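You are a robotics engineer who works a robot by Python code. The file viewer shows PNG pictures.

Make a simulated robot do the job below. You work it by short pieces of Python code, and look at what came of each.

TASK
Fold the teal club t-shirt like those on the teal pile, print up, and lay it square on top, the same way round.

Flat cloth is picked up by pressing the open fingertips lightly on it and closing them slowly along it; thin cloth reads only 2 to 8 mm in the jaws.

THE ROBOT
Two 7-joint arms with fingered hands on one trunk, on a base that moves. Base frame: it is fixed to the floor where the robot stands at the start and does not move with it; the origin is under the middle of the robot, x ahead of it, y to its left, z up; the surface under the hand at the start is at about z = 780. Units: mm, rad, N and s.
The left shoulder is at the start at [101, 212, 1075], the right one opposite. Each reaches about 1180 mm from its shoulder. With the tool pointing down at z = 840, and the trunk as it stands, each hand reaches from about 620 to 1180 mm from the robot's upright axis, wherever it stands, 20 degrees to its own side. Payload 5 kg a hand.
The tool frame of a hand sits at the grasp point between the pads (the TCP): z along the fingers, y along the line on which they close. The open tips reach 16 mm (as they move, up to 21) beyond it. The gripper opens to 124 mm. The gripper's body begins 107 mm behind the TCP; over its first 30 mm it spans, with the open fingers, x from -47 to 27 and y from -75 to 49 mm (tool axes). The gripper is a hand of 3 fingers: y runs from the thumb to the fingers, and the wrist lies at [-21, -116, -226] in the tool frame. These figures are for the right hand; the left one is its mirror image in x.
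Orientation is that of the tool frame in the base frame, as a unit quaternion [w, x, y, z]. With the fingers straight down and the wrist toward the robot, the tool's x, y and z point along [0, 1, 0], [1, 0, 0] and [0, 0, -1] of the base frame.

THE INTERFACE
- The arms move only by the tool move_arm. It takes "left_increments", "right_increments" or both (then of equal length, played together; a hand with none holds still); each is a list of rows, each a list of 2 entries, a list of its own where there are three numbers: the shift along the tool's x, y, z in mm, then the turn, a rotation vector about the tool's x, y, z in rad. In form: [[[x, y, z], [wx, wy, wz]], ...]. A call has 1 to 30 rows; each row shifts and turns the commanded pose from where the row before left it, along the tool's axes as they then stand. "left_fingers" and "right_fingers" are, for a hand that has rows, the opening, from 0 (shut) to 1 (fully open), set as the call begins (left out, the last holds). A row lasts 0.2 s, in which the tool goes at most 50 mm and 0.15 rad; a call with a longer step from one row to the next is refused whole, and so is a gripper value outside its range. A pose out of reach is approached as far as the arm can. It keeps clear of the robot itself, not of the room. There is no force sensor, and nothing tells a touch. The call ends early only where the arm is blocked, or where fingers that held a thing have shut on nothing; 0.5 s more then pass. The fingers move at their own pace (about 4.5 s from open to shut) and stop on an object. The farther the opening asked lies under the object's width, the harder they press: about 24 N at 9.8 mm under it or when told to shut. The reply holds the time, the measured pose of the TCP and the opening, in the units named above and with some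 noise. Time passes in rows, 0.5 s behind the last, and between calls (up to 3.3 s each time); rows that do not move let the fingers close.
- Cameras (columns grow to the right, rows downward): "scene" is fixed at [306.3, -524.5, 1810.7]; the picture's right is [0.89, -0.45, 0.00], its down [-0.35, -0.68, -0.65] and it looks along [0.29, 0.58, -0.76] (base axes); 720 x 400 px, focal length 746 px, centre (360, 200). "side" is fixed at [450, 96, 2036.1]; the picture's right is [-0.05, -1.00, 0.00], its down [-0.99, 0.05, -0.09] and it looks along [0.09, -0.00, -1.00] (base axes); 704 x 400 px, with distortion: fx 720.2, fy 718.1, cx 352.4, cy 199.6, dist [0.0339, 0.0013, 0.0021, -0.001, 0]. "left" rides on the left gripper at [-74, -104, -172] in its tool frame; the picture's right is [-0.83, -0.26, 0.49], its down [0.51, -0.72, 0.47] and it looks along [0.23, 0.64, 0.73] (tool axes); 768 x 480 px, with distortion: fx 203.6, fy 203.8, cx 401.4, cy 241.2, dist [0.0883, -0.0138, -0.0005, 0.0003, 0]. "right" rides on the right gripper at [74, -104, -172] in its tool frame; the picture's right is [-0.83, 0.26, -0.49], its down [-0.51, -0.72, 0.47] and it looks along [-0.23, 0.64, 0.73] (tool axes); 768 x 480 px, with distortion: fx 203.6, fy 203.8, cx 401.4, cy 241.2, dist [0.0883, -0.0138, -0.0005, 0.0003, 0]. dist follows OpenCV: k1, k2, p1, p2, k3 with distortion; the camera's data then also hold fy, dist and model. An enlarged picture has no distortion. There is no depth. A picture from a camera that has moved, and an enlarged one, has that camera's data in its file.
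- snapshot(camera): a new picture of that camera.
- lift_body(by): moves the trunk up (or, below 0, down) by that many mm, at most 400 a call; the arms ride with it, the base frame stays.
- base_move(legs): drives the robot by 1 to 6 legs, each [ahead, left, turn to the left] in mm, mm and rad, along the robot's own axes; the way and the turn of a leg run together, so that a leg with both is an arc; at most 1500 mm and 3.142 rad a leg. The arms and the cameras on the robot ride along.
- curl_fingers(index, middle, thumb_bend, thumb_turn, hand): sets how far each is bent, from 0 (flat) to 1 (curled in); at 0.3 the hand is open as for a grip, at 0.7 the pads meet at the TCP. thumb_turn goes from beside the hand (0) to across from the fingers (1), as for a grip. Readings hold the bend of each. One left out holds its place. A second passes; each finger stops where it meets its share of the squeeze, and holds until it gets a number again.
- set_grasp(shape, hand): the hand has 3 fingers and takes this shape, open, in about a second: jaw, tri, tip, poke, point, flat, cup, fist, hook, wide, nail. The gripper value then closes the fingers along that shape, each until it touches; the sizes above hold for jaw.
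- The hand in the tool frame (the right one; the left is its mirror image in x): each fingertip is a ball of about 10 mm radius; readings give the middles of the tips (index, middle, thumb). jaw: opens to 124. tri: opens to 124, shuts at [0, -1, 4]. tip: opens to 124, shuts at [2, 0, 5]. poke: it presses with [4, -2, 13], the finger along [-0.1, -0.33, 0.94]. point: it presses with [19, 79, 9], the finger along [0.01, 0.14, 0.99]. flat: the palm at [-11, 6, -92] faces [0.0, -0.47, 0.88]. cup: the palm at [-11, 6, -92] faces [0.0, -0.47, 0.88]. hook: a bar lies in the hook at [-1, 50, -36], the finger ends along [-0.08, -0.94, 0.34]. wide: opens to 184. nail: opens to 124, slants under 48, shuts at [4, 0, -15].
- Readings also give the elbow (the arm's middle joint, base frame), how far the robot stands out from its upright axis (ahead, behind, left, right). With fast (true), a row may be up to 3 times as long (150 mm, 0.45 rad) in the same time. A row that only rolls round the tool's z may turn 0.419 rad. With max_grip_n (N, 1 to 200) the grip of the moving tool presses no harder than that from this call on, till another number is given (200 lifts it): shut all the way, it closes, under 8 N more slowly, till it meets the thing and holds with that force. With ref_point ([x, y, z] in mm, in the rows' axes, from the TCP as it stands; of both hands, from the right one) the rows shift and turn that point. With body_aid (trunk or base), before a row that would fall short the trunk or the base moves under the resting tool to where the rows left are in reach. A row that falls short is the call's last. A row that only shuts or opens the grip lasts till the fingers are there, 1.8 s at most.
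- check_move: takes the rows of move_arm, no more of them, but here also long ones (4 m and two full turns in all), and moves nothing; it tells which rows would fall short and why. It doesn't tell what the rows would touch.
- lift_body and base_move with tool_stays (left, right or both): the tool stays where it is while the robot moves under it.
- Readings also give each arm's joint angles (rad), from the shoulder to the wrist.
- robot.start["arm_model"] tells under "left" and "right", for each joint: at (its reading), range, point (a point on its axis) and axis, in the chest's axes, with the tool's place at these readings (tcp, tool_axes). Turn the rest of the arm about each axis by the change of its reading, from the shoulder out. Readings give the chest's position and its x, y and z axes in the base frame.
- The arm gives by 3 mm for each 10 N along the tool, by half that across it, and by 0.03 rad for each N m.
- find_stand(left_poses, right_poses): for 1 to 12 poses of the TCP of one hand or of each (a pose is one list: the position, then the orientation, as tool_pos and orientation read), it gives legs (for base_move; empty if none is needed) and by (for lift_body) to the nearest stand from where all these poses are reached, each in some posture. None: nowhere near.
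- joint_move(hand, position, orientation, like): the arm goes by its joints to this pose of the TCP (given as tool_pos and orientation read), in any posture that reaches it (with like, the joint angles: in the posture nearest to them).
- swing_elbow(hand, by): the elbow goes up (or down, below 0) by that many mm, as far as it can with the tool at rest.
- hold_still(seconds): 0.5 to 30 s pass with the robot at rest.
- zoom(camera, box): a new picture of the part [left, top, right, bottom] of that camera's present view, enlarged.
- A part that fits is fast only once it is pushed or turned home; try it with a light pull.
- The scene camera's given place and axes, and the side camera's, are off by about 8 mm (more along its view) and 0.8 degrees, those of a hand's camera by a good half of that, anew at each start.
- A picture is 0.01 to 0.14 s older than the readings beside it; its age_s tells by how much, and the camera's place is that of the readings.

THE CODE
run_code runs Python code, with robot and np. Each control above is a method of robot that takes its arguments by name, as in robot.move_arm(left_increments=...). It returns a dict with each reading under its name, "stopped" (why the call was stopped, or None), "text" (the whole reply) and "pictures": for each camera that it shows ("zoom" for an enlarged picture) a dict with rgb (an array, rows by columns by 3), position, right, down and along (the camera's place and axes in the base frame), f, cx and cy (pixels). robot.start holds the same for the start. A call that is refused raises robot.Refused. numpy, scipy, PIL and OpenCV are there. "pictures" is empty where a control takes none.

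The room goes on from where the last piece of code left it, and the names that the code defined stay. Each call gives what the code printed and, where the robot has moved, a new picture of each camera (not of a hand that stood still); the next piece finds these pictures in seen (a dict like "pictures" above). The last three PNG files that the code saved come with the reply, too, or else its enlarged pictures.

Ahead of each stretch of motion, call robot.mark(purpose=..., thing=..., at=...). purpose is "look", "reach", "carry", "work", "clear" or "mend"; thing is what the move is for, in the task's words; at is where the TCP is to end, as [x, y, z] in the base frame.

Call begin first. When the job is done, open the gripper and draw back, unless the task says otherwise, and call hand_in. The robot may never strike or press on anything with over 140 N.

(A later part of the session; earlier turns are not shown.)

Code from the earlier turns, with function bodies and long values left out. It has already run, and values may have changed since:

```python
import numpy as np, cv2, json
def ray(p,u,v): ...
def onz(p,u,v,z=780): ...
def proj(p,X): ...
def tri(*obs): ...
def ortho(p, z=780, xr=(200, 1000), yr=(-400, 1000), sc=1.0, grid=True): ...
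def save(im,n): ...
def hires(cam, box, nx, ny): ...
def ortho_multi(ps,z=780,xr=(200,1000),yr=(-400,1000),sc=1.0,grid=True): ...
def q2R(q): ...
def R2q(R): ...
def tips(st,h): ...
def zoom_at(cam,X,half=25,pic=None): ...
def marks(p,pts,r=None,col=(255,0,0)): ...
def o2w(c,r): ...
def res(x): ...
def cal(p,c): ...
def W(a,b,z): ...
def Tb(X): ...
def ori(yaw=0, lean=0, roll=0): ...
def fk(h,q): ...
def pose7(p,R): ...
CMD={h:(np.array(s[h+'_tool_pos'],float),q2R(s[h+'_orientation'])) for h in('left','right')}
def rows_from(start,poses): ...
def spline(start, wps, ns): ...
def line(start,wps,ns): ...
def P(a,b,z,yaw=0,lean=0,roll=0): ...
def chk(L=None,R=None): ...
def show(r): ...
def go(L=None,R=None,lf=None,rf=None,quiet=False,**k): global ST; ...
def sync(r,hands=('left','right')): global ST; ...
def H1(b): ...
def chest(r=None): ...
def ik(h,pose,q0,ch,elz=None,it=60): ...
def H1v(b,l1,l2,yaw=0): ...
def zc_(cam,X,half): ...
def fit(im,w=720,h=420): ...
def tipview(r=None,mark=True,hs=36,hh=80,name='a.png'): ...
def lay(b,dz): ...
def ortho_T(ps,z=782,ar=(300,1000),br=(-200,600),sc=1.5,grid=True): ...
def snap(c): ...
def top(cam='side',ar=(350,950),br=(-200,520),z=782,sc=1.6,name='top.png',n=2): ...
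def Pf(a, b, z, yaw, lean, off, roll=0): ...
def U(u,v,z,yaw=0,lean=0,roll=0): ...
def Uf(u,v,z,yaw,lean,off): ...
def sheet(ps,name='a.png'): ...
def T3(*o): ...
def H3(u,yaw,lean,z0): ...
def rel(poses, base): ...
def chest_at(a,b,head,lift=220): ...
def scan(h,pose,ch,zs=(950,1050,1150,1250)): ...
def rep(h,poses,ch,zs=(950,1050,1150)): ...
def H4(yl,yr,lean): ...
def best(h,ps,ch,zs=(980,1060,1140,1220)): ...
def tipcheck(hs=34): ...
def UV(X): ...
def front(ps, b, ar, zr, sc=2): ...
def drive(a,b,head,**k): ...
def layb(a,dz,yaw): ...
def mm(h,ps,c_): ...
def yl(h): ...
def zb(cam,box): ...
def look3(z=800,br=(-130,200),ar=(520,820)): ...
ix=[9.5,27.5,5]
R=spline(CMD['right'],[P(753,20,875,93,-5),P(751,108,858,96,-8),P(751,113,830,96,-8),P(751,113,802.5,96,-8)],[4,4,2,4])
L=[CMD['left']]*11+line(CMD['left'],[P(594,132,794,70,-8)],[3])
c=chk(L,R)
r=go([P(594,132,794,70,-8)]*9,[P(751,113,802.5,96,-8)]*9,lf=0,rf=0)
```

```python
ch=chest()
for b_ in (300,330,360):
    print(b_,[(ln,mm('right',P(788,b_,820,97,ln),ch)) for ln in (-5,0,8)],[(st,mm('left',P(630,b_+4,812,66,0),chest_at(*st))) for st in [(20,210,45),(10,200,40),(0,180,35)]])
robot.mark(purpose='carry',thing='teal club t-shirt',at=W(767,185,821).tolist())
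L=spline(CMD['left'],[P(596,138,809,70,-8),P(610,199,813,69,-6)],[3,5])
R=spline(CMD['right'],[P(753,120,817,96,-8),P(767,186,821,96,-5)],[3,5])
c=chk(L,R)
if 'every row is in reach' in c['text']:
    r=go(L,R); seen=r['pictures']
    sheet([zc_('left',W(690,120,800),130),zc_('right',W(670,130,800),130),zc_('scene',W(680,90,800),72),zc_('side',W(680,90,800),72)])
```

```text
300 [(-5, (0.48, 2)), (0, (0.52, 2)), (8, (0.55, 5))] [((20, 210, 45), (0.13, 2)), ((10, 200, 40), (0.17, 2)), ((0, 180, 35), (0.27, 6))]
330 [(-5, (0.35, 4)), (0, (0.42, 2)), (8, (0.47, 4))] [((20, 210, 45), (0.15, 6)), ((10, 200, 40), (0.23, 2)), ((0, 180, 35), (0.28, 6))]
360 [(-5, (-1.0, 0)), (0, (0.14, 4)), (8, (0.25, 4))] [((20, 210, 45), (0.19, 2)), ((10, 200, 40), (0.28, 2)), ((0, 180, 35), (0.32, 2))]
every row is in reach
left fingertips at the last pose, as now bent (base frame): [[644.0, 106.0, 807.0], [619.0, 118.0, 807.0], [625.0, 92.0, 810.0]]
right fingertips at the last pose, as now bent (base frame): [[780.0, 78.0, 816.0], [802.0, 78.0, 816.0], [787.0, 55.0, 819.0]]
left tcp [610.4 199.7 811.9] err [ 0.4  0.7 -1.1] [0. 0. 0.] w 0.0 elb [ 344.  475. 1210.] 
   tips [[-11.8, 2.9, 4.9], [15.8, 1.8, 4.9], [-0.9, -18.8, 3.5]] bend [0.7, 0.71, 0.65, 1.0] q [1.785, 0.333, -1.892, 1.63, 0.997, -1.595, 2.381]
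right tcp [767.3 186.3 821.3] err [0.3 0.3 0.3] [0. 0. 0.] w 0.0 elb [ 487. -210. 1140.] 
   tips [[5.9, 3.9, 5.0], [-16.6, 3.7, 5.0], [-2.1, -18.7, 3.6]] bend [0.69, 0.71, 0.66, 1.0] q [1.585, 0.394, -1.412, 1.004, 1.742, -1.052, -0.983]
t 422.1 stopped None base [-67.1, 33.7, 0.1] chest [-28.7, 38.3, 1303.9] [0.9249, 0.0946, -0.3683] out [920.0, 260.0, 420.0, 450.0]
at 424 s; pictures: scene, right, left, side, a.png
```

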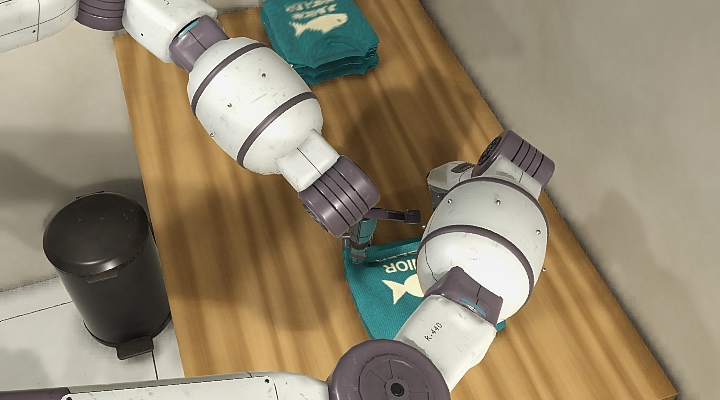

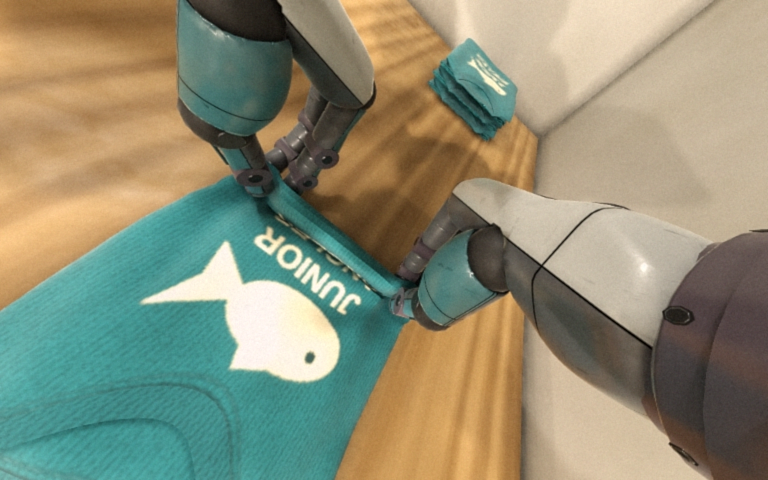

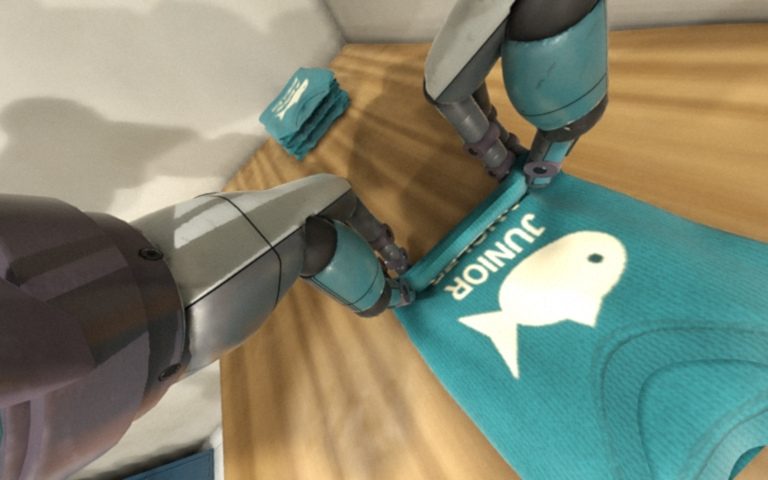

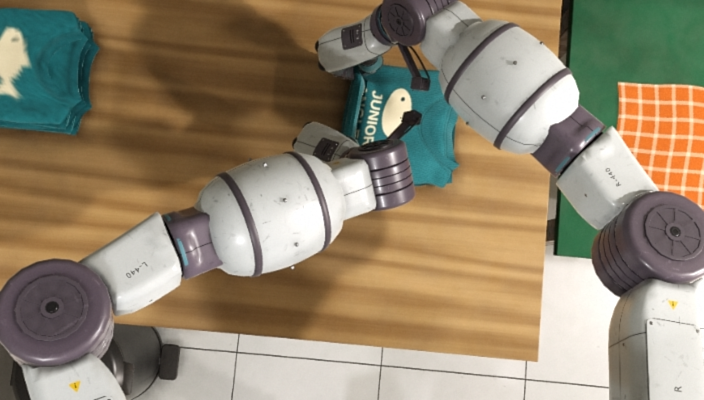

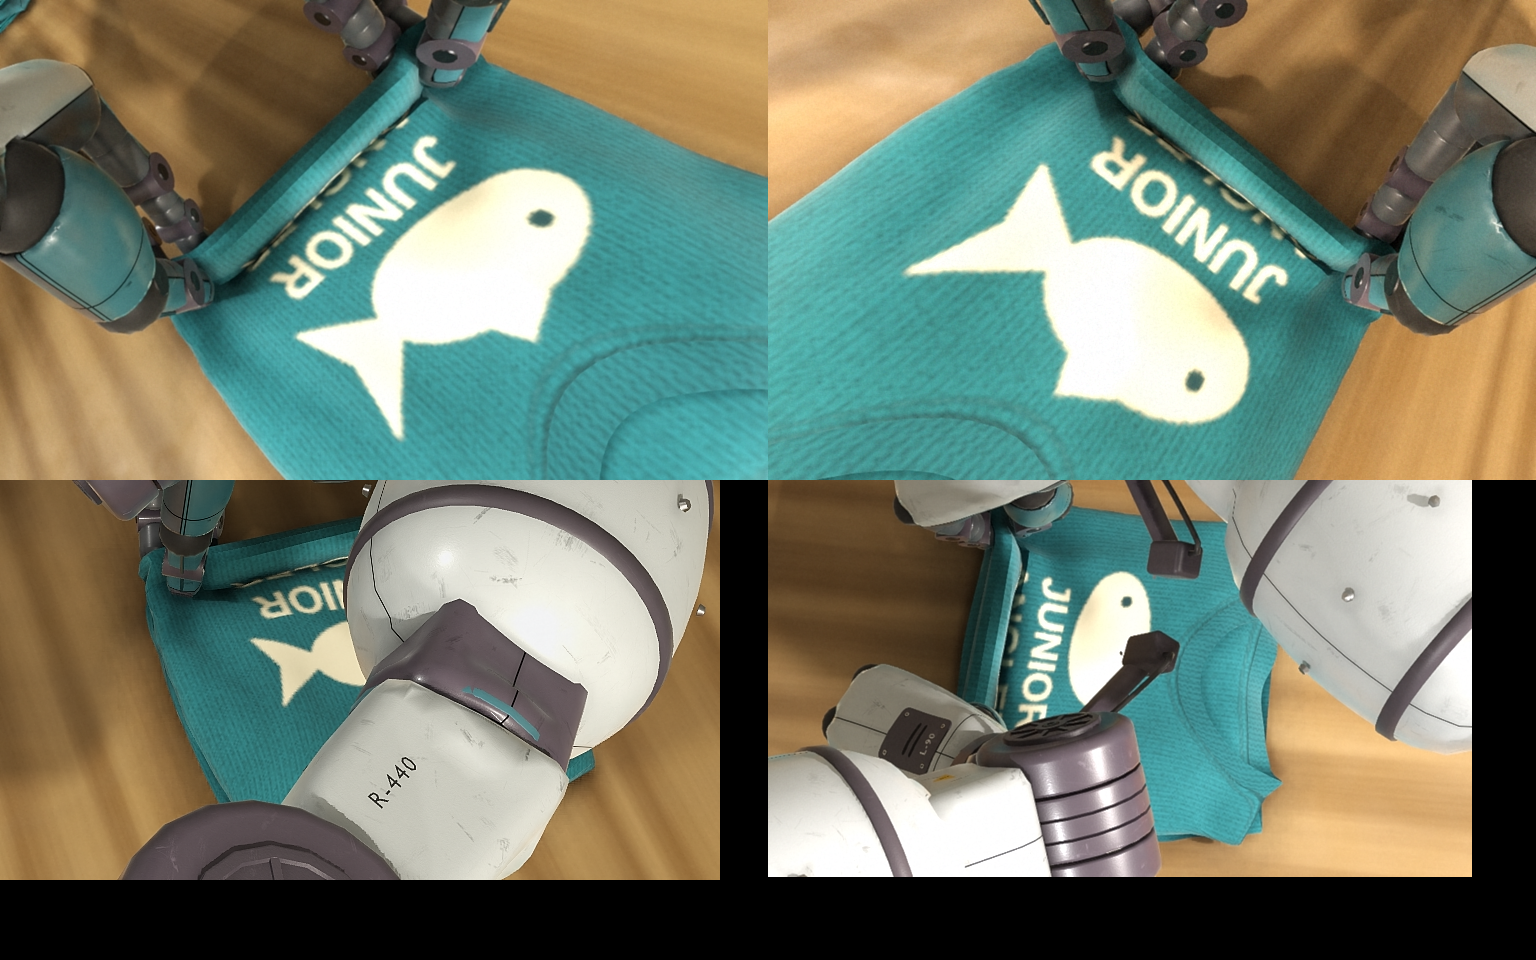

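```python
robot.mark(purpose='carry',thing='teal club t-shirt',at=W(787,338,821).tolist())
L=spline(CMD['left'],[P(629,343,813,65,-3)],[7])
R=spline(CMD['right'],[P(787,338,821,96,2)],[7])
c=chk(L,R)
if 'every row is in reach' in c['text']:
    r=go(L,R); seen=r['pictures']
    sheet([zc_('left',W(710,270,800),130),zc_('right',W(690,280,800),130),zc_('scene',W(700,240,800),72),zc_('side',W(700,240,800),72)])
for st in [(20,210,45),(15,200,42),(10,220,40),(20,200,42),(0,230,42),(-10,240,42)]:
    c_=chest_at(*st)
    print(st,'L',[mm('left',p,c_) for p in [P(629,343,813,65,-3),P(638,600,850,64,-3),P(638,770,915,62,0),P(638,855,860,62,5),P(620,800,960,55,8)]],
      'R',[mm('right',p,c_) for p in [P(787,338,821,96,2),P(797,600,858,96,0),P(797,770,923,94,3),P(797,855,868,94,8),P(797,850,920,94,8)]])
```

```text
every row is in reach
left fingertips at the last pose, as now bent (base frame): [[684.0, 245.0, 807.0], [660.0, 259.0, 807.0], [663.0, 232.0, 809.0]]
right fingertips at the last pose, as now bent (base frame): [[821.0, 227.0, 816.0], [843.0, 226.0, 816.0], [828.0, 203.0, 816.0]]
left tcp [629.8 342.7 812.2] err [ 0.8 -0.3 -0.8] [-0. -0. -0.] w 0.0 elb [ 295.  551. 1234.] 
   tips [[-11.8, 2.9, 4.9], [15.8, 1.8, 4.9], [-1.8, -17.8, 4.6]] bend [0.7, 0.71, 0.65, 1.0] q [1.836, 0.524, -1.96, 1.634, 0.911, -1.456, 2.199]
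right tcp [786.7 337.9 820.7] err [-0.3 -0.1 -0.3] [ 0. -0. -0.] w 0.0 elb [ 470.  -33. 1141.] 
   tips [[5.9, 3.9, 5.0], [-16.6, 3.7, 5.0], [-2.1, -18.7, 3.6]] bend [0.69, 0.71, 0.66, 1.0] q [1.6, 0.021, -1.312, 0.482, 1.831, -1.052, -1.215]
t 426.6 stopped None base [-67.2, 33.6, 0.1] chest [-28.7, 37.8, 1303.4] [0.9246, 0.0946, -0.369] out [970.0, 260.0, 520.0, 280.0]
(20, 210, 45) L [(0.19, 6), (0.51, 2), (0.67, 6), (0.74, 6), (0.49, 6)] R [(0.84, 4), (1.15, 4), (0.93, 2), (0.6, 4), (0.72, 4)]
(15, 200, 42) L [(0.24, 2), (0.58, 2), (0.67, 6), (0.75, 6), (0.58, 6)] R [(0.89, 4), (1.16, 6), (0.83, 3), (0.34, 4), (0.54, 4)]
(10, 220, 40) L [(0.23, 2), (0.58, 6), (0.53, 3), (0.61, 6), (0.45, 6)] R [(0.91, 4), (1.15, 2), (0.82, 5), (0.39, 4), (0.57, 4)]
(20, 200, 42) L [(0.24, 2), (0.59, 2), (0.67, 6), (0.74, 6), (0.49, 6)] R [(0.87, 4), (1.17, 6), (0.83, 3), (0.4, 4), (0.57, 4)]
(0, 230, 42) L [(0.19, 6), (0.52, 2), (0.53, 3), (0.62, 6), (0.46, 6)] R [(0.91, 4), (1.15, 6), (0.88, 2), (0.49, 4), (0.63, 4)]
(-10, 240, 42) L [(0.17, 2), (0.49, 2), (0.53, 3), (0.61, 6), (0.45, 6)] R [(0.94, 4), (1.14, 6), (0.89, 2), (0.48, 4), (0.62, 4)]
at 427 s; pictures: scene, right, left, side, a.png
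```

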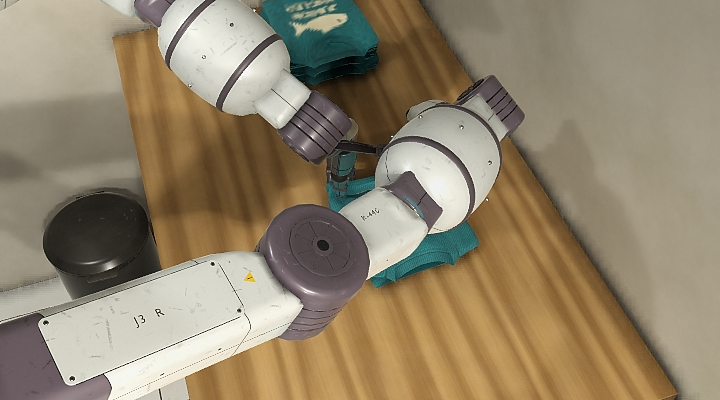

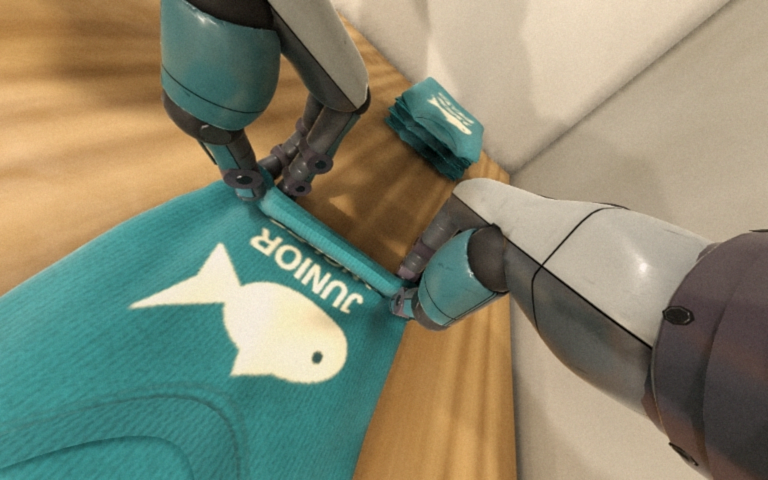

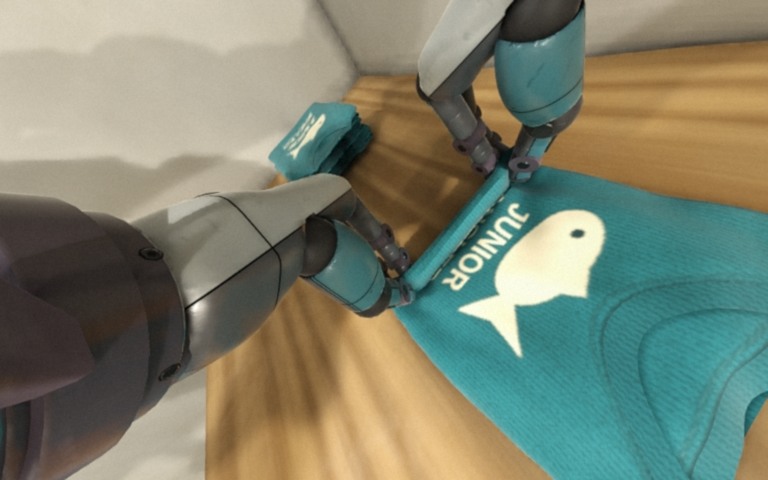

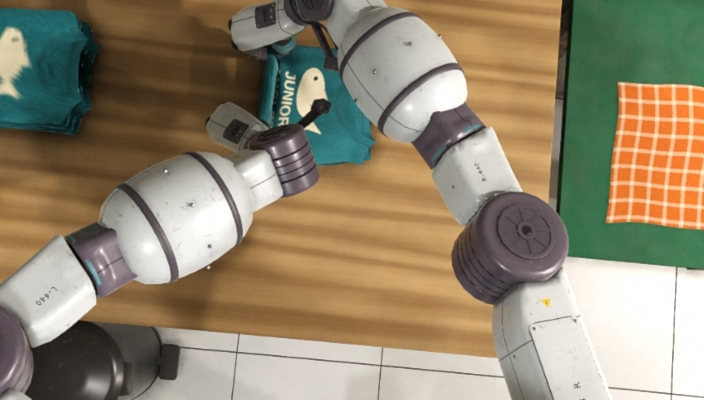

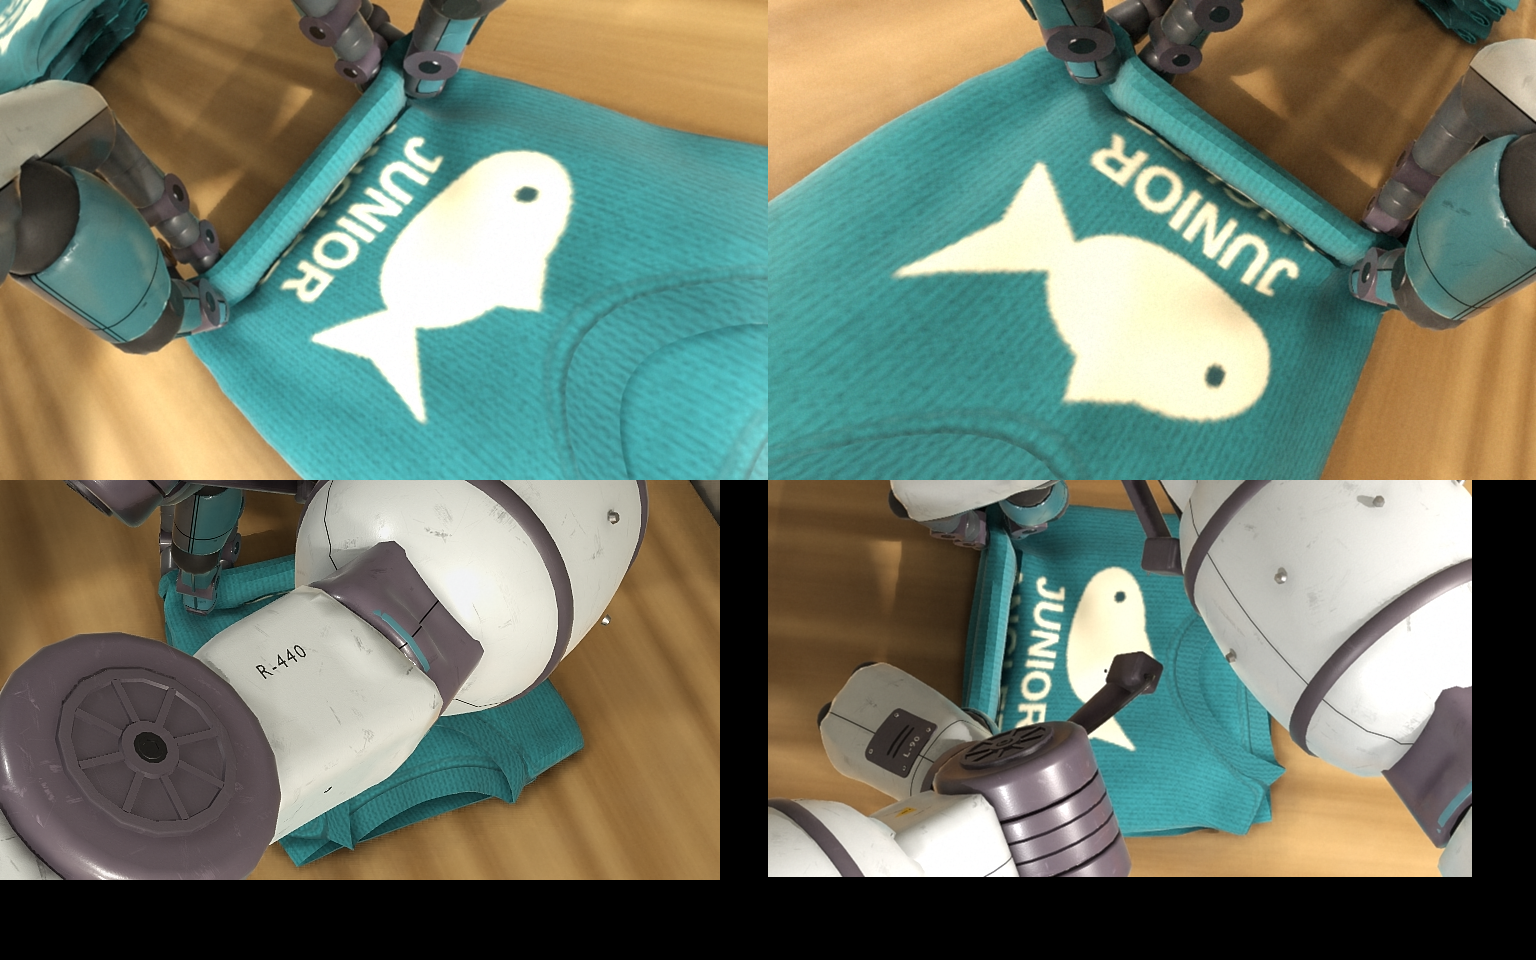

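```python
robot.mark(purpose='carry',thing='teal club t-shirt',at=W(787,338,821).tolist())
r=drive(18,205,43,tool_stays='both'); seen=r['pictures']
print(r['text'][:600])
if 'left' in seen:
    sheet([zc_('left',W(710,270,800),130),zc_('right',W(690,280,800),130),zc_('scene',W(700,240,800),72),zc_('side',W(700,240,800),72)])
```

```text
left tcp [626.2 339.8 812. ] err [0. 0. 0.] [0. 0. 0.] w 0.0 elb [ 328.  603. 1184.] 
   tips [[-11.4, 4.1, 5.5], [15.8, 1.8, 4.9], [-1.8, -17.8, 4.6]] bend [0.7, 0.71, 0.65, 1.0] q [1.735, -0.211, -1.923, 1.534, 0.89, -1.632, 2.262]
right tcp [783.7 335.7 820.4] err [0. 0. 0.] [0. 0. 0.] w 0.0 elb [ 613. -142. 1200.] 
   tips [[5.9, 3.9, 5.0], [-16.6, 3.7, 5.0], [-2.1, -18.7, 3.6]] bend [0.69, 0.71, 0.66, 1.0] q [1.318, 1.276, -1.328, 1.642, 1.894, -0.693, -0.871]
t 431.6 stopped None base [43.1, 196.2, 0.609] chest [74.2, 218.6, 1302.6] [0.7615, 0.532, -0.3703] out [710.0, 260.0, 290.0, 740.0]
base [ 14.68 200.34   0.  ] 43.09312972346713
time: 431.6
left_tool_pos: [668.3, 247.0, 812.0]
left_orientation: [-0.007, 0.283, 0.959, -0.025]
left_width: 0.0
left_shape: jaw
left_bend: [0.7, 0.71, 0.65, 1.0]
left_fingertips: [[-11.4, 4.1, 5.5], [15.8, 1.8, 4.9], [-1.8, -17.8, 4.6]]
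left_joint angles: [1.735, -0.211, -1.923, 1.534, 0.89, -1.632, 2.262]
left_elbow: [411.1, 549.9, 1184.0]
right_tool_pos: [823.6, 220.5, 820.4]
right_orientation: [0.001, 0.016, 1.0, 0.015]
right_width: 0.0
right_shape: jaw
right_bend: [0.69, 0.71, 0.66, 1.0]
right_fingertips: [[5.9, 3.9, 5.0], [-16.6, 3.7, 5.0], [-2.1, -18.7, 3.6]]
right_joint angles: [1.318
at 432 s; pictures: scene, right, left, side
```

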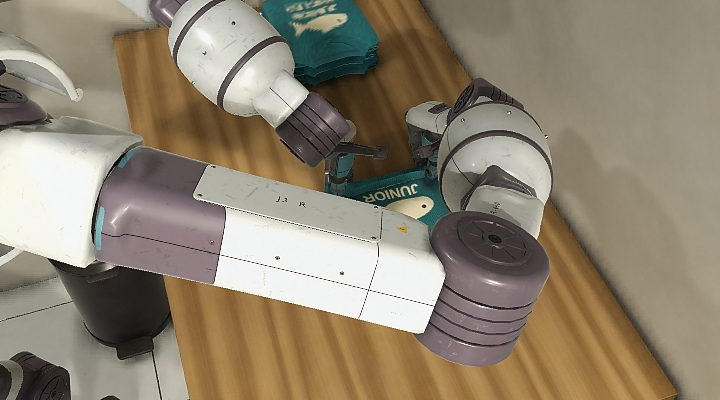

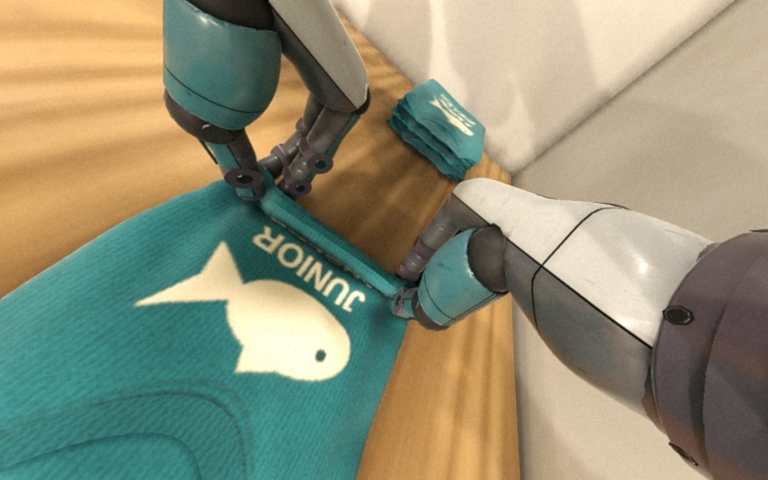

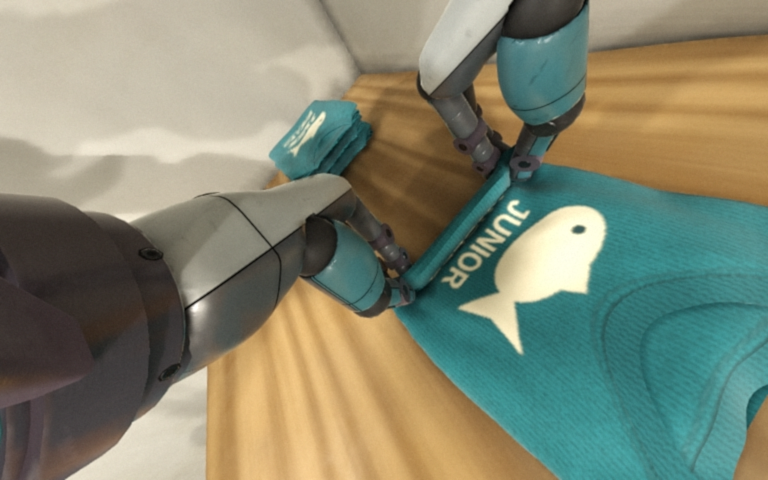

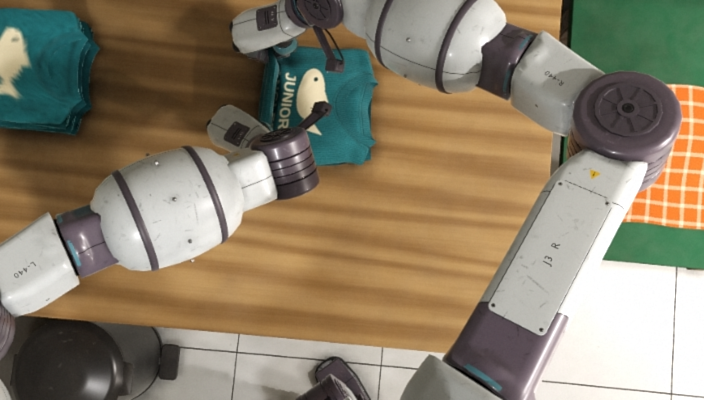

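```python
ch=chest()
rep('left',[P(629,343,813,65,-3),P(638,500,820,64,-3),P(638,600,860,64,-3),P(638,770,915,62,0),P(638,855,860,62,5),P(638,855,860,50,5),P(638,855,860,72,5)],ch,(1020,1100,1180,1260))
seen={c:robot.snapshot(camera=c)['pictures'][c] for c in ('scene','left','right','side')}
top(ar=(540,880),br=(80,420),z=800,sc=2.5,name='t.png')
s=zc_('left',W(300,940,1150),130) if False else None
```

```text
l [629. 343. 813.] el[ 259.  577. 1020.] m0.11j6 j6 -1.9 | el[ 296.  605. 1100.] m0.22j6 j6 -1.8 | el[ 326.  605. 1180.] m0.20j2 j6 -1.6 | el[ 352.  580. 1260.] m0.11j2 j6 -1.5
  l [638. 500. 820.] el[ 203.  657. 1020.] m0.23j6 j6 -1.8 | el[ 231.  693. 1100.] m0.33j6 j6 -1.7 | el[ 260.  702. 1180.] m0.44j2 j6 -1.5 | el[ 290.  686. 1260.] m0.37j2 j6 -1.4
  l [638. 600. 860.] el[ 171.  688. 1020.] m0.25j6 j6 -1.8 | el[ 188.  734. 1100.] m0.35j6 j6 -1.7 | el[ 209.  752. 1180.] m0.48j6 j6 -1.5 | el[ 235.  747. 1260.] m0.55j2 j6 -1.4
  l [638. 770. 915.] el[ 140.  714. 1020.] m0.37j6 j6 -1.6 | el[ 134.  772. 1100.] m0.45j6 j6 -1.6 | el[ 141.  799. 1180.] m0.57j6 j6 -1.4 | el[ 157.  804. 1260.] m0.71j6 j6 -1.3
  l [638. 855. 860.] el[ 116.  729. 1020.] m0.60j6 j6 -1.4 | el[ 115.  782. 1100.] m0.67j6 j6 -1.3 | el[ 130.  805. 1180.] m0.78j6 j6 -1.2 | el[ 158.  804. 1260.] m0.57j3 j6 -1.1
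  l [638. 855. 860.] el[  96.  741. 1020.] m0.73j2 j6 -1.3 | el[  93.  793. 1100.] m0.82j6 j6 -1.2 | el[ 108.  816. 1180.] m0.85j2 j6 -1.1 | el[ 136.  817. 1260.] m0.57j3 j6 -0.9
  l [638. 855. 860.] el[ 137.  716. 1020.] m0.49j6 j6 -1.5 | el[ 135.  771. 1100.] m0.56j6 j6 -1.4 | el[ 150.  794. 1180.] m0.66j6 j6 -1.3 | el[ 178.  791. 1260.] m0.56j3 j6 -1.2
at 432 s; pictures: t.png
```

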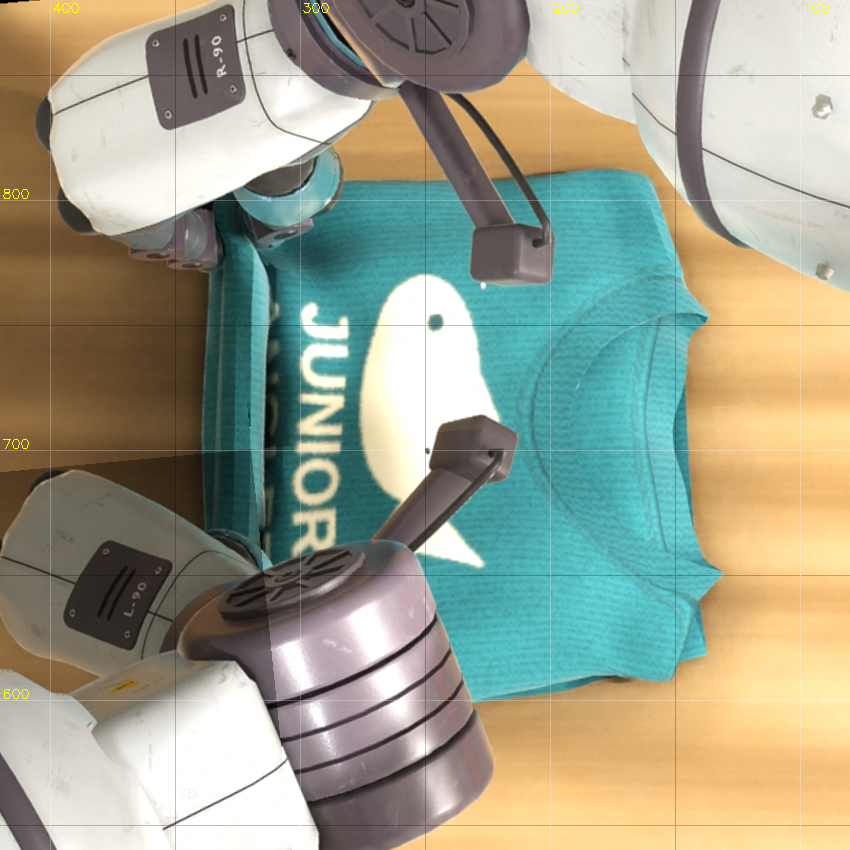

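```python
robot.mark(purpose='carry',thing='teal club t-shirt',at=W(801,690,916).tolist())
L=spline(CMD['left'],[P(643,470,815,65,-3),P(643,550,842,65,-4),P(643,615,884,65,-5),P(643,690,908,64,-4)],[6,4,4,4])
R=spline(CMD['right'],[P(801,470,823,96,0),P(801,550,850,96,-2),P(801,615,892,96,-3),P(801,690,916,95,-2)],[6,4,4,4])
c=chk(L,R)
if 'every row is in reach' in c['text']:
    r=go(L,R); seen=r['pictures']
    sheet([zc_('left',W(730,620,850),130),zc_('right',W(700,620,850),130),zc_('scene',W(720,620,840),65),zc_('side',W(720,600,840),85)])
```

```text
every row is in reach
left fingertips at the last pose, as now bent (base frame): [[747.0, 588.0, 903.0], [723.0, 602.0, 903.0], [727.0, 576.0, 905.0]]
right fingertips at the last pose, as now bent (base frame): [[885.0, 573.0, 911.0], [907.0, 572.0, 911.0], [892.0, 550.0, 913.0]]
left tcp [643.9 689.8 907.7] err [ 0.9 -0.2 -0.3] [-0. -0.  0.] w 0.0 elb [ 176.  783. 1198.] 
   tips [[-11.4, 4.1, 5.5], [15.8, 1.8, 4.9], [-1.8, -17.8, 4.6]] bend [0.7, 0.71, 0.65, 1.0] q [1.745, 0.29, -1.616, 1.513, 0.799, -1.487, 1.662]
right tcp [800.4 690.2 916.2] err [-0.6  0.2  0.2] [ 0.  0. -0.] w 0.0 elb [ 658.  180. 1185.] 
   tips [[5.9, 3.9, 5.0], [-16.6, 3.7, 5.0], [-2.1, -18.7, 3.6]] bend [0.69, 0.71, 0.66, 1.0] q [1.663, 0.607, -1.367, 1.115, 1.632, -0.955, -0.515]
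t 435.7 stopped None base [43.1, 196.3, 0.609] chest [74.6, 218.8, 1302.5] [0.7613, 0.532, -0.3707] out [970.0, 260.0, 390.0, 540.0]
at 436 s; pictures: scene, right, left, side, a.png
```

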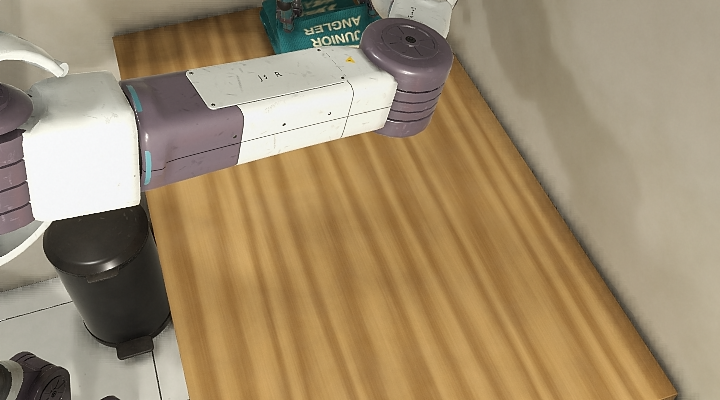

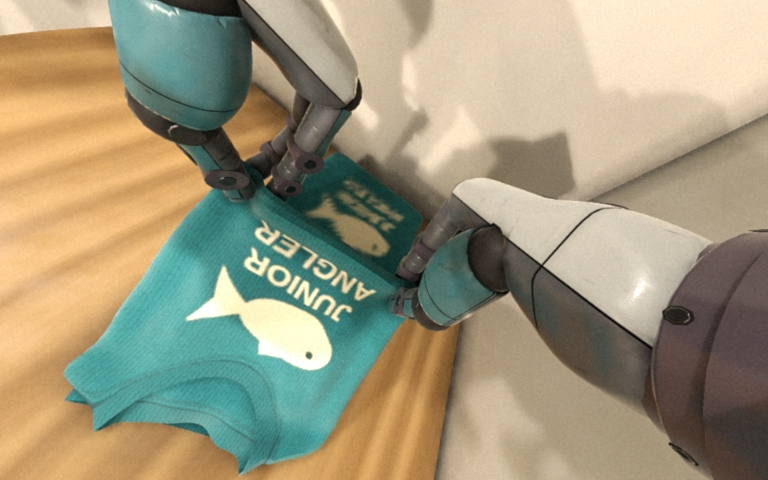

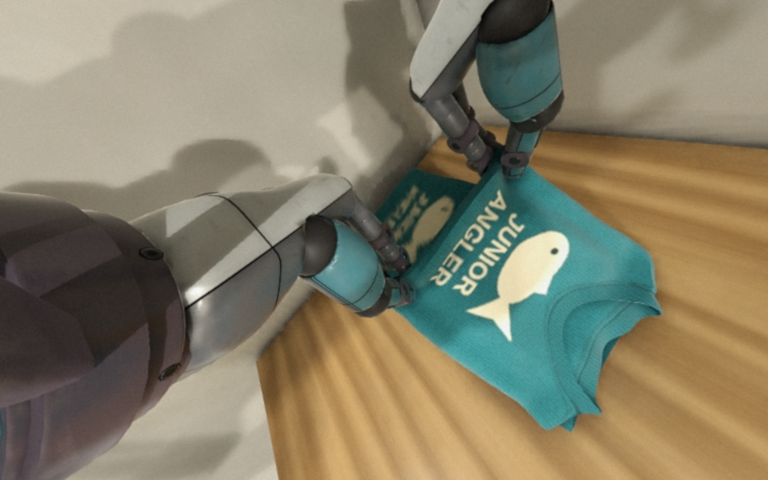

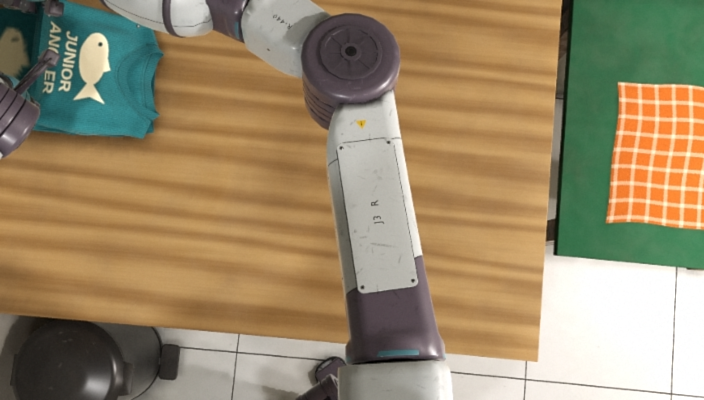

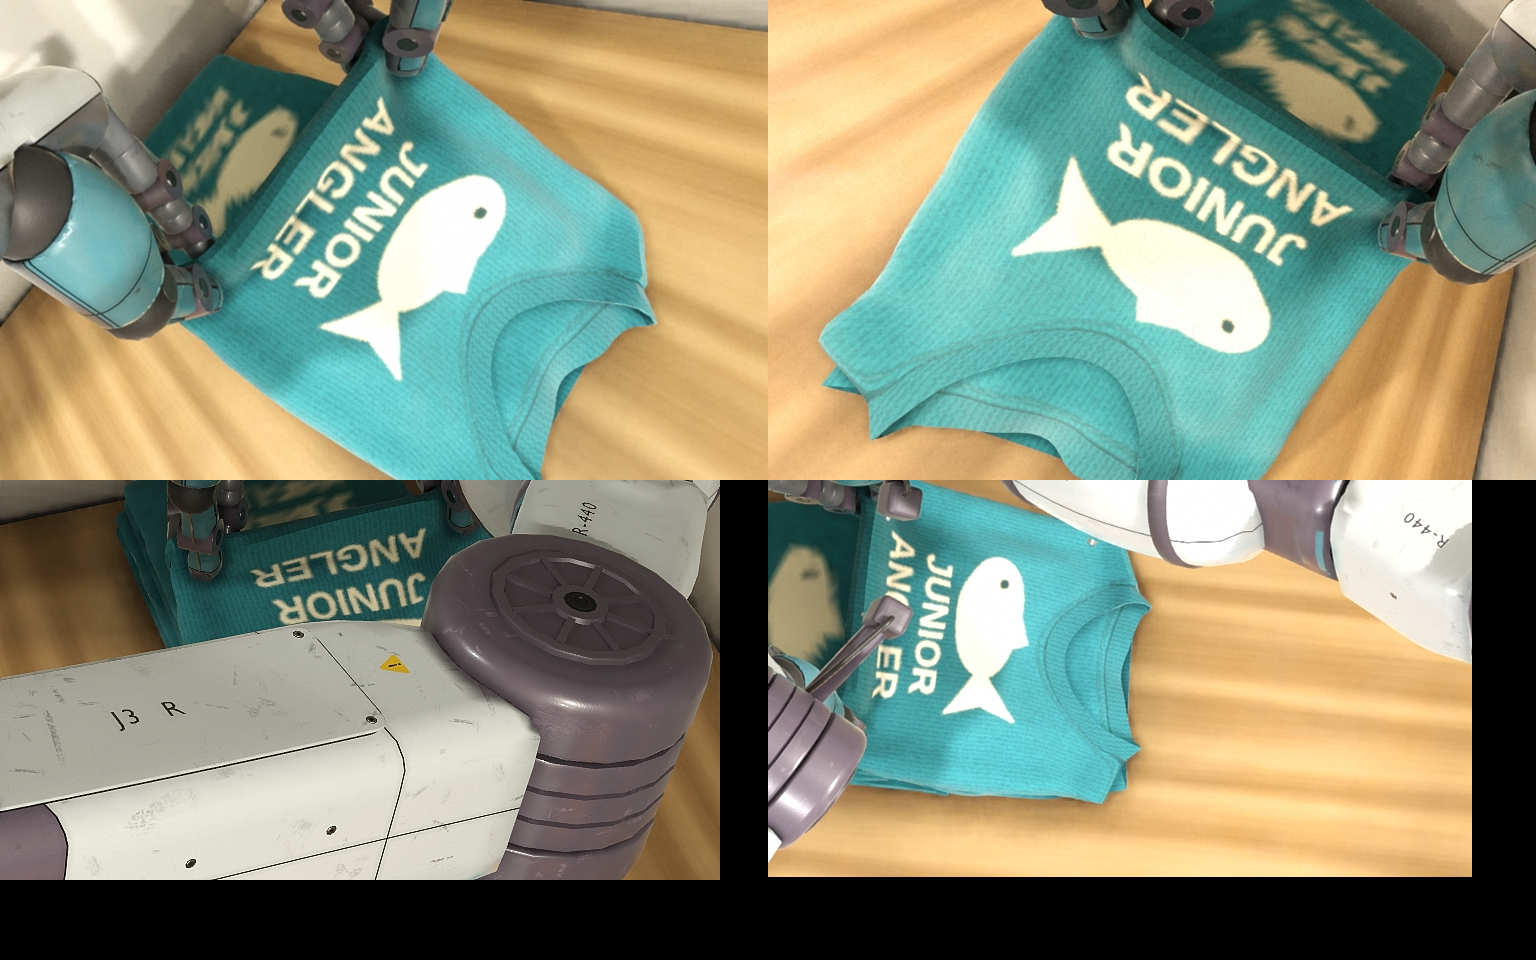

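```python
e1=zc_('left',W(730,830,834),70); e2=zc_('right',W(730,830,834),70)
save(np.hstack([ortho_T([e],832,(590,860),(720,960),2.6) for e in (e1,e2)]),'b.png')
robot.mark(purpose='carry',thing='teal club t-shirt',at=W(801,815,900).tolist())
L=spline(CMD['left'],[P(643,760,912,63,-2),P(643,815,894,63,0)],[5,5])
R=spline(CMD['right'],[P(801,760,920,95,0),P(801,815,902,95,3)],[5,5])
c=chk(L,R)
if 'every row is in reach' in c['text']:
    r=go(L,R); seen=r['pictures']
    sheet([zc_('left',W(730,740,850),130),zc_('right',W(700,740,850),130),zc_('scene',W(720,700,840),60),zc_('side',W(720,660,840),75)])
```

```text
every row is in reach
left fingertips at the last pose, as now bent (base frame): [[765.0, 712.0, 889.0], [741.0, 726.0, 889.0], [744.0, 700.0, 890.0]]
right fingertips at the last pose, as now bent (base frame): [[903.0, 697.0, 898.0], [925.0, 696.0, 898.0], [910.0, 674.0, 897.0]]
left tcp [643.3 816.4 894. ] err [0.3 1.4 0. ] [ 0.    0.   -0.01] w 0.0 elb [ 145.  803. 1203.] 
   tips [[-11.4, 4.1, 5.5], [15.8, 1.8, 4.9], [-1.8, -17.8, 4.6]] bend [0.7, 0.71, 0.66, 1.0] q [1.754, 0.367, -1.644, 1.367, 0.766, -1.311, 1.517]
right tcp [800.7 815.7 902.3] err [-0.3  0.7  0.3] [ 0. -0. -0.] w 0.0 elb [ 605.  314. 1175.] 
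   tips [[5.9, 3.9, 5.0], [-16.6, 3.7, 5.0], [-2.1, -18.7, 3.6]] bend [0.69, 0.71, 0.66, 1.0] q [1.67, 0.304, -1.306, 0.675, 1.707, -0.904, -0.731]
t 438.4 stopped None base [43.2, 196.3, 0.609] chest [74.7, 219.4, 1302.7] [0.7614, 0.532, -0.3705] out [1050.0, 260.0, 440.0, 400.0]
at 439 s; pictures: scene, right, left, side, b.png, a.png
```

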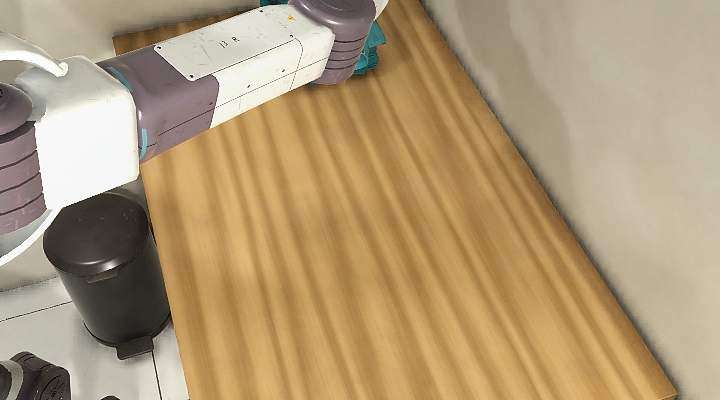

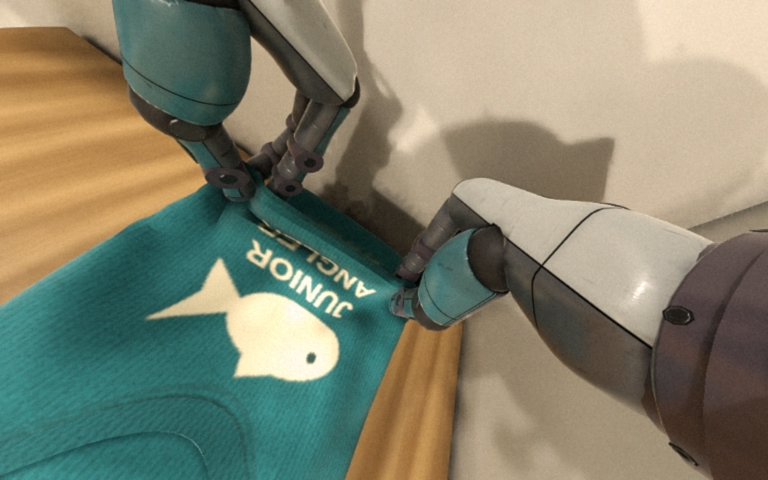

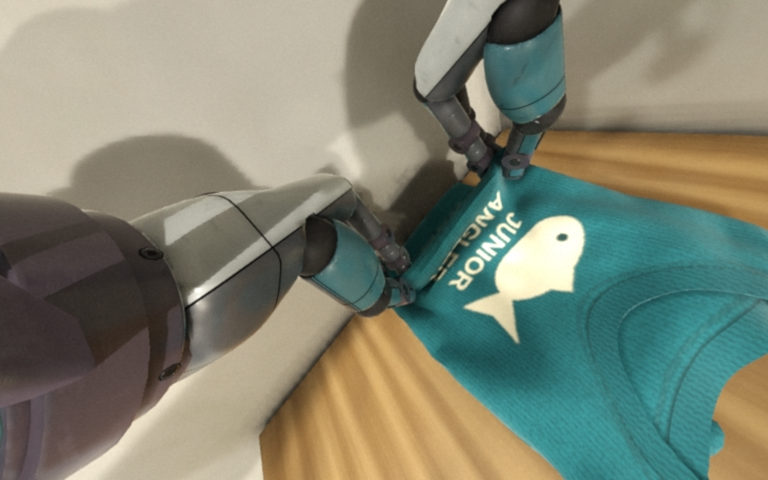

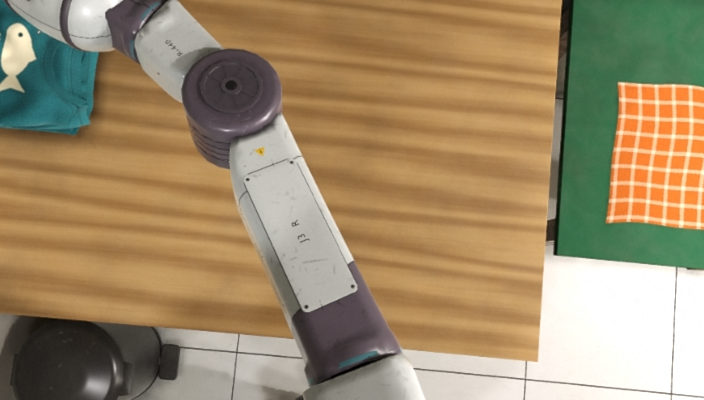

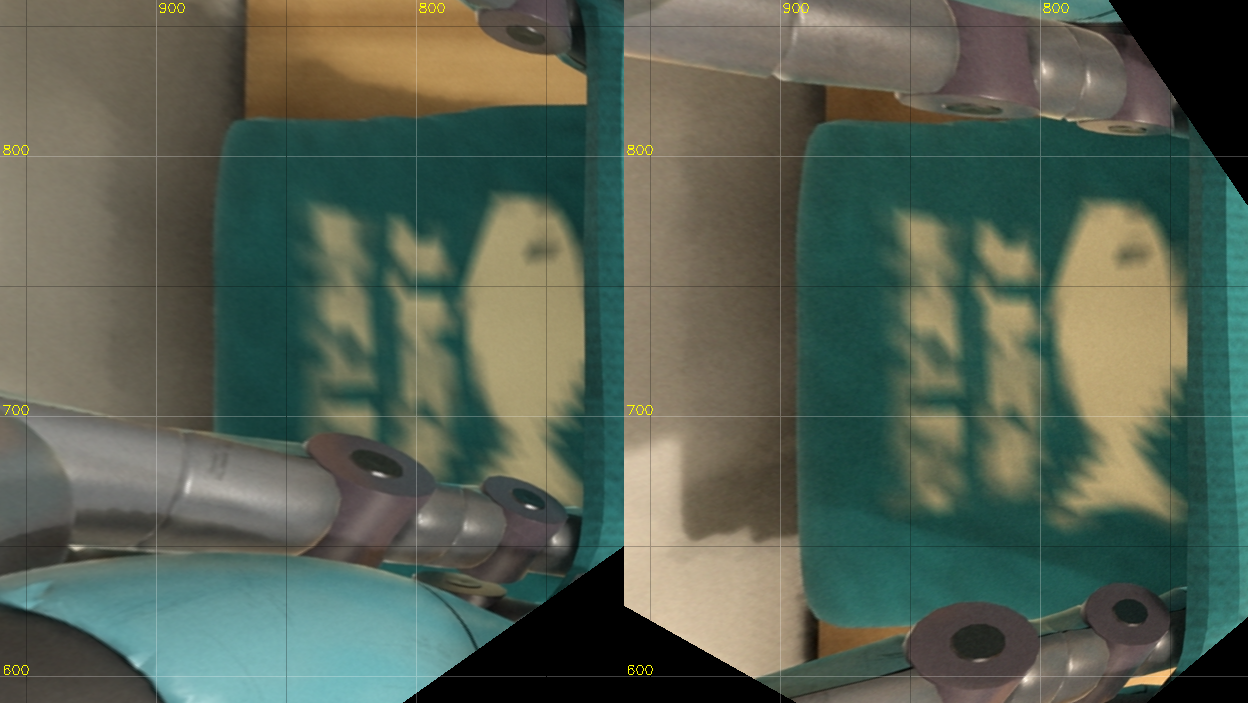

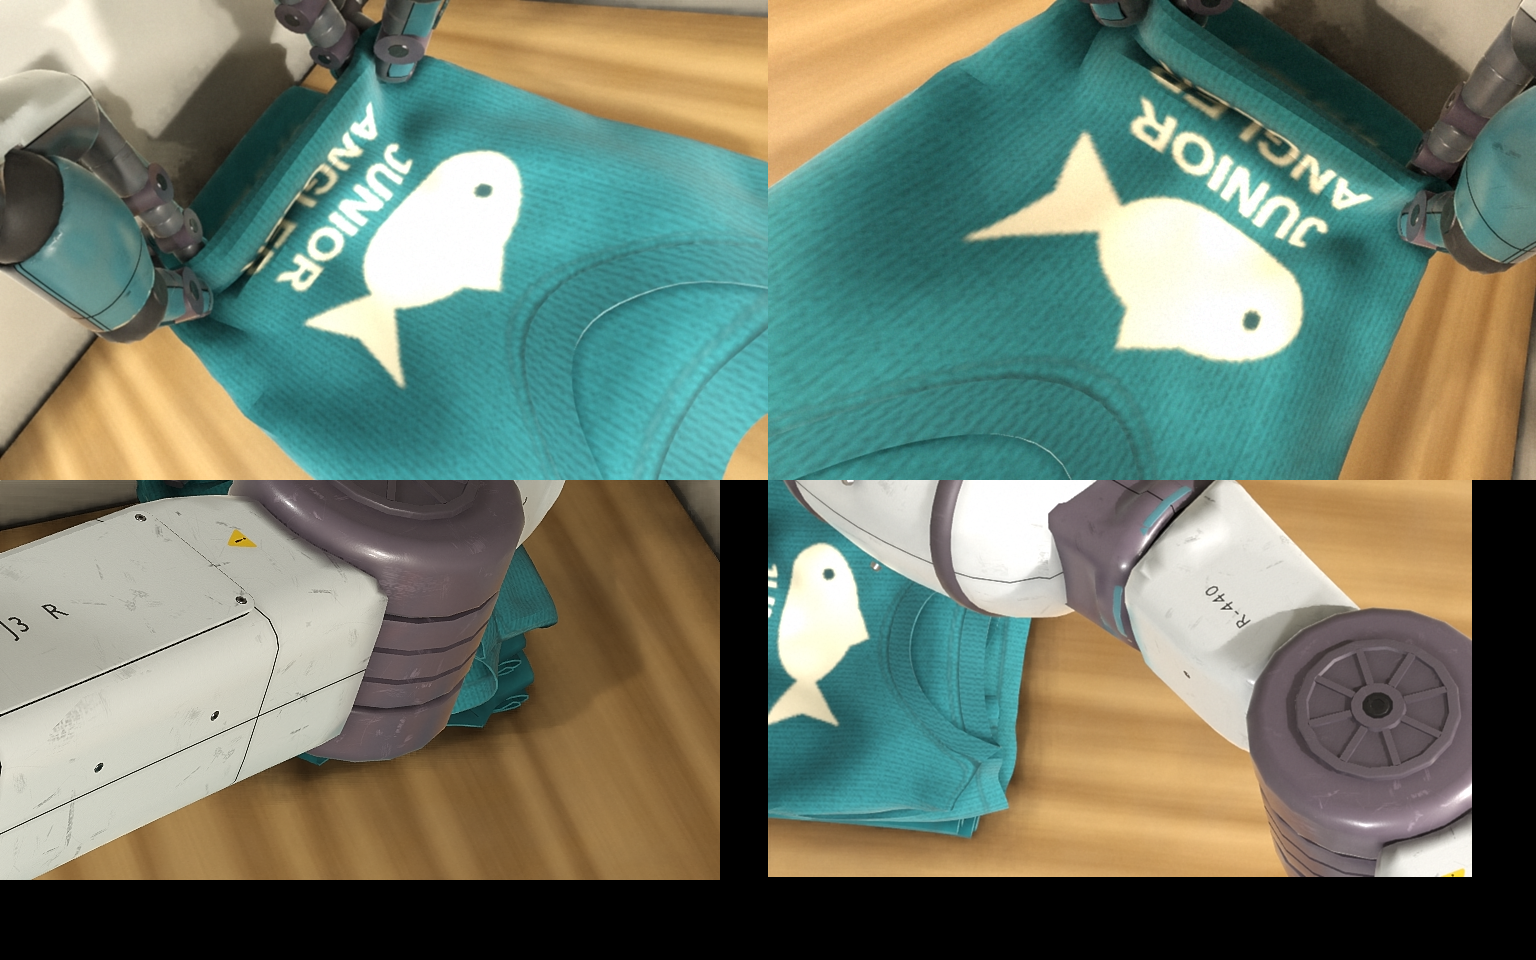

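```python
top(ar=(580,880),br=(540,800),z=840,sc=3,name='t.png')
e1=zb('left',[560,220,768,480]); e2=zb('right',[0,280,320,480]); e3=zb('scene',[300,0,420,100]); e4=zb('side',[0,20,160,150])
sheet([e1,e2,e3,e4])
```

```text
at 439 s; pictures: t.png, a.png
```

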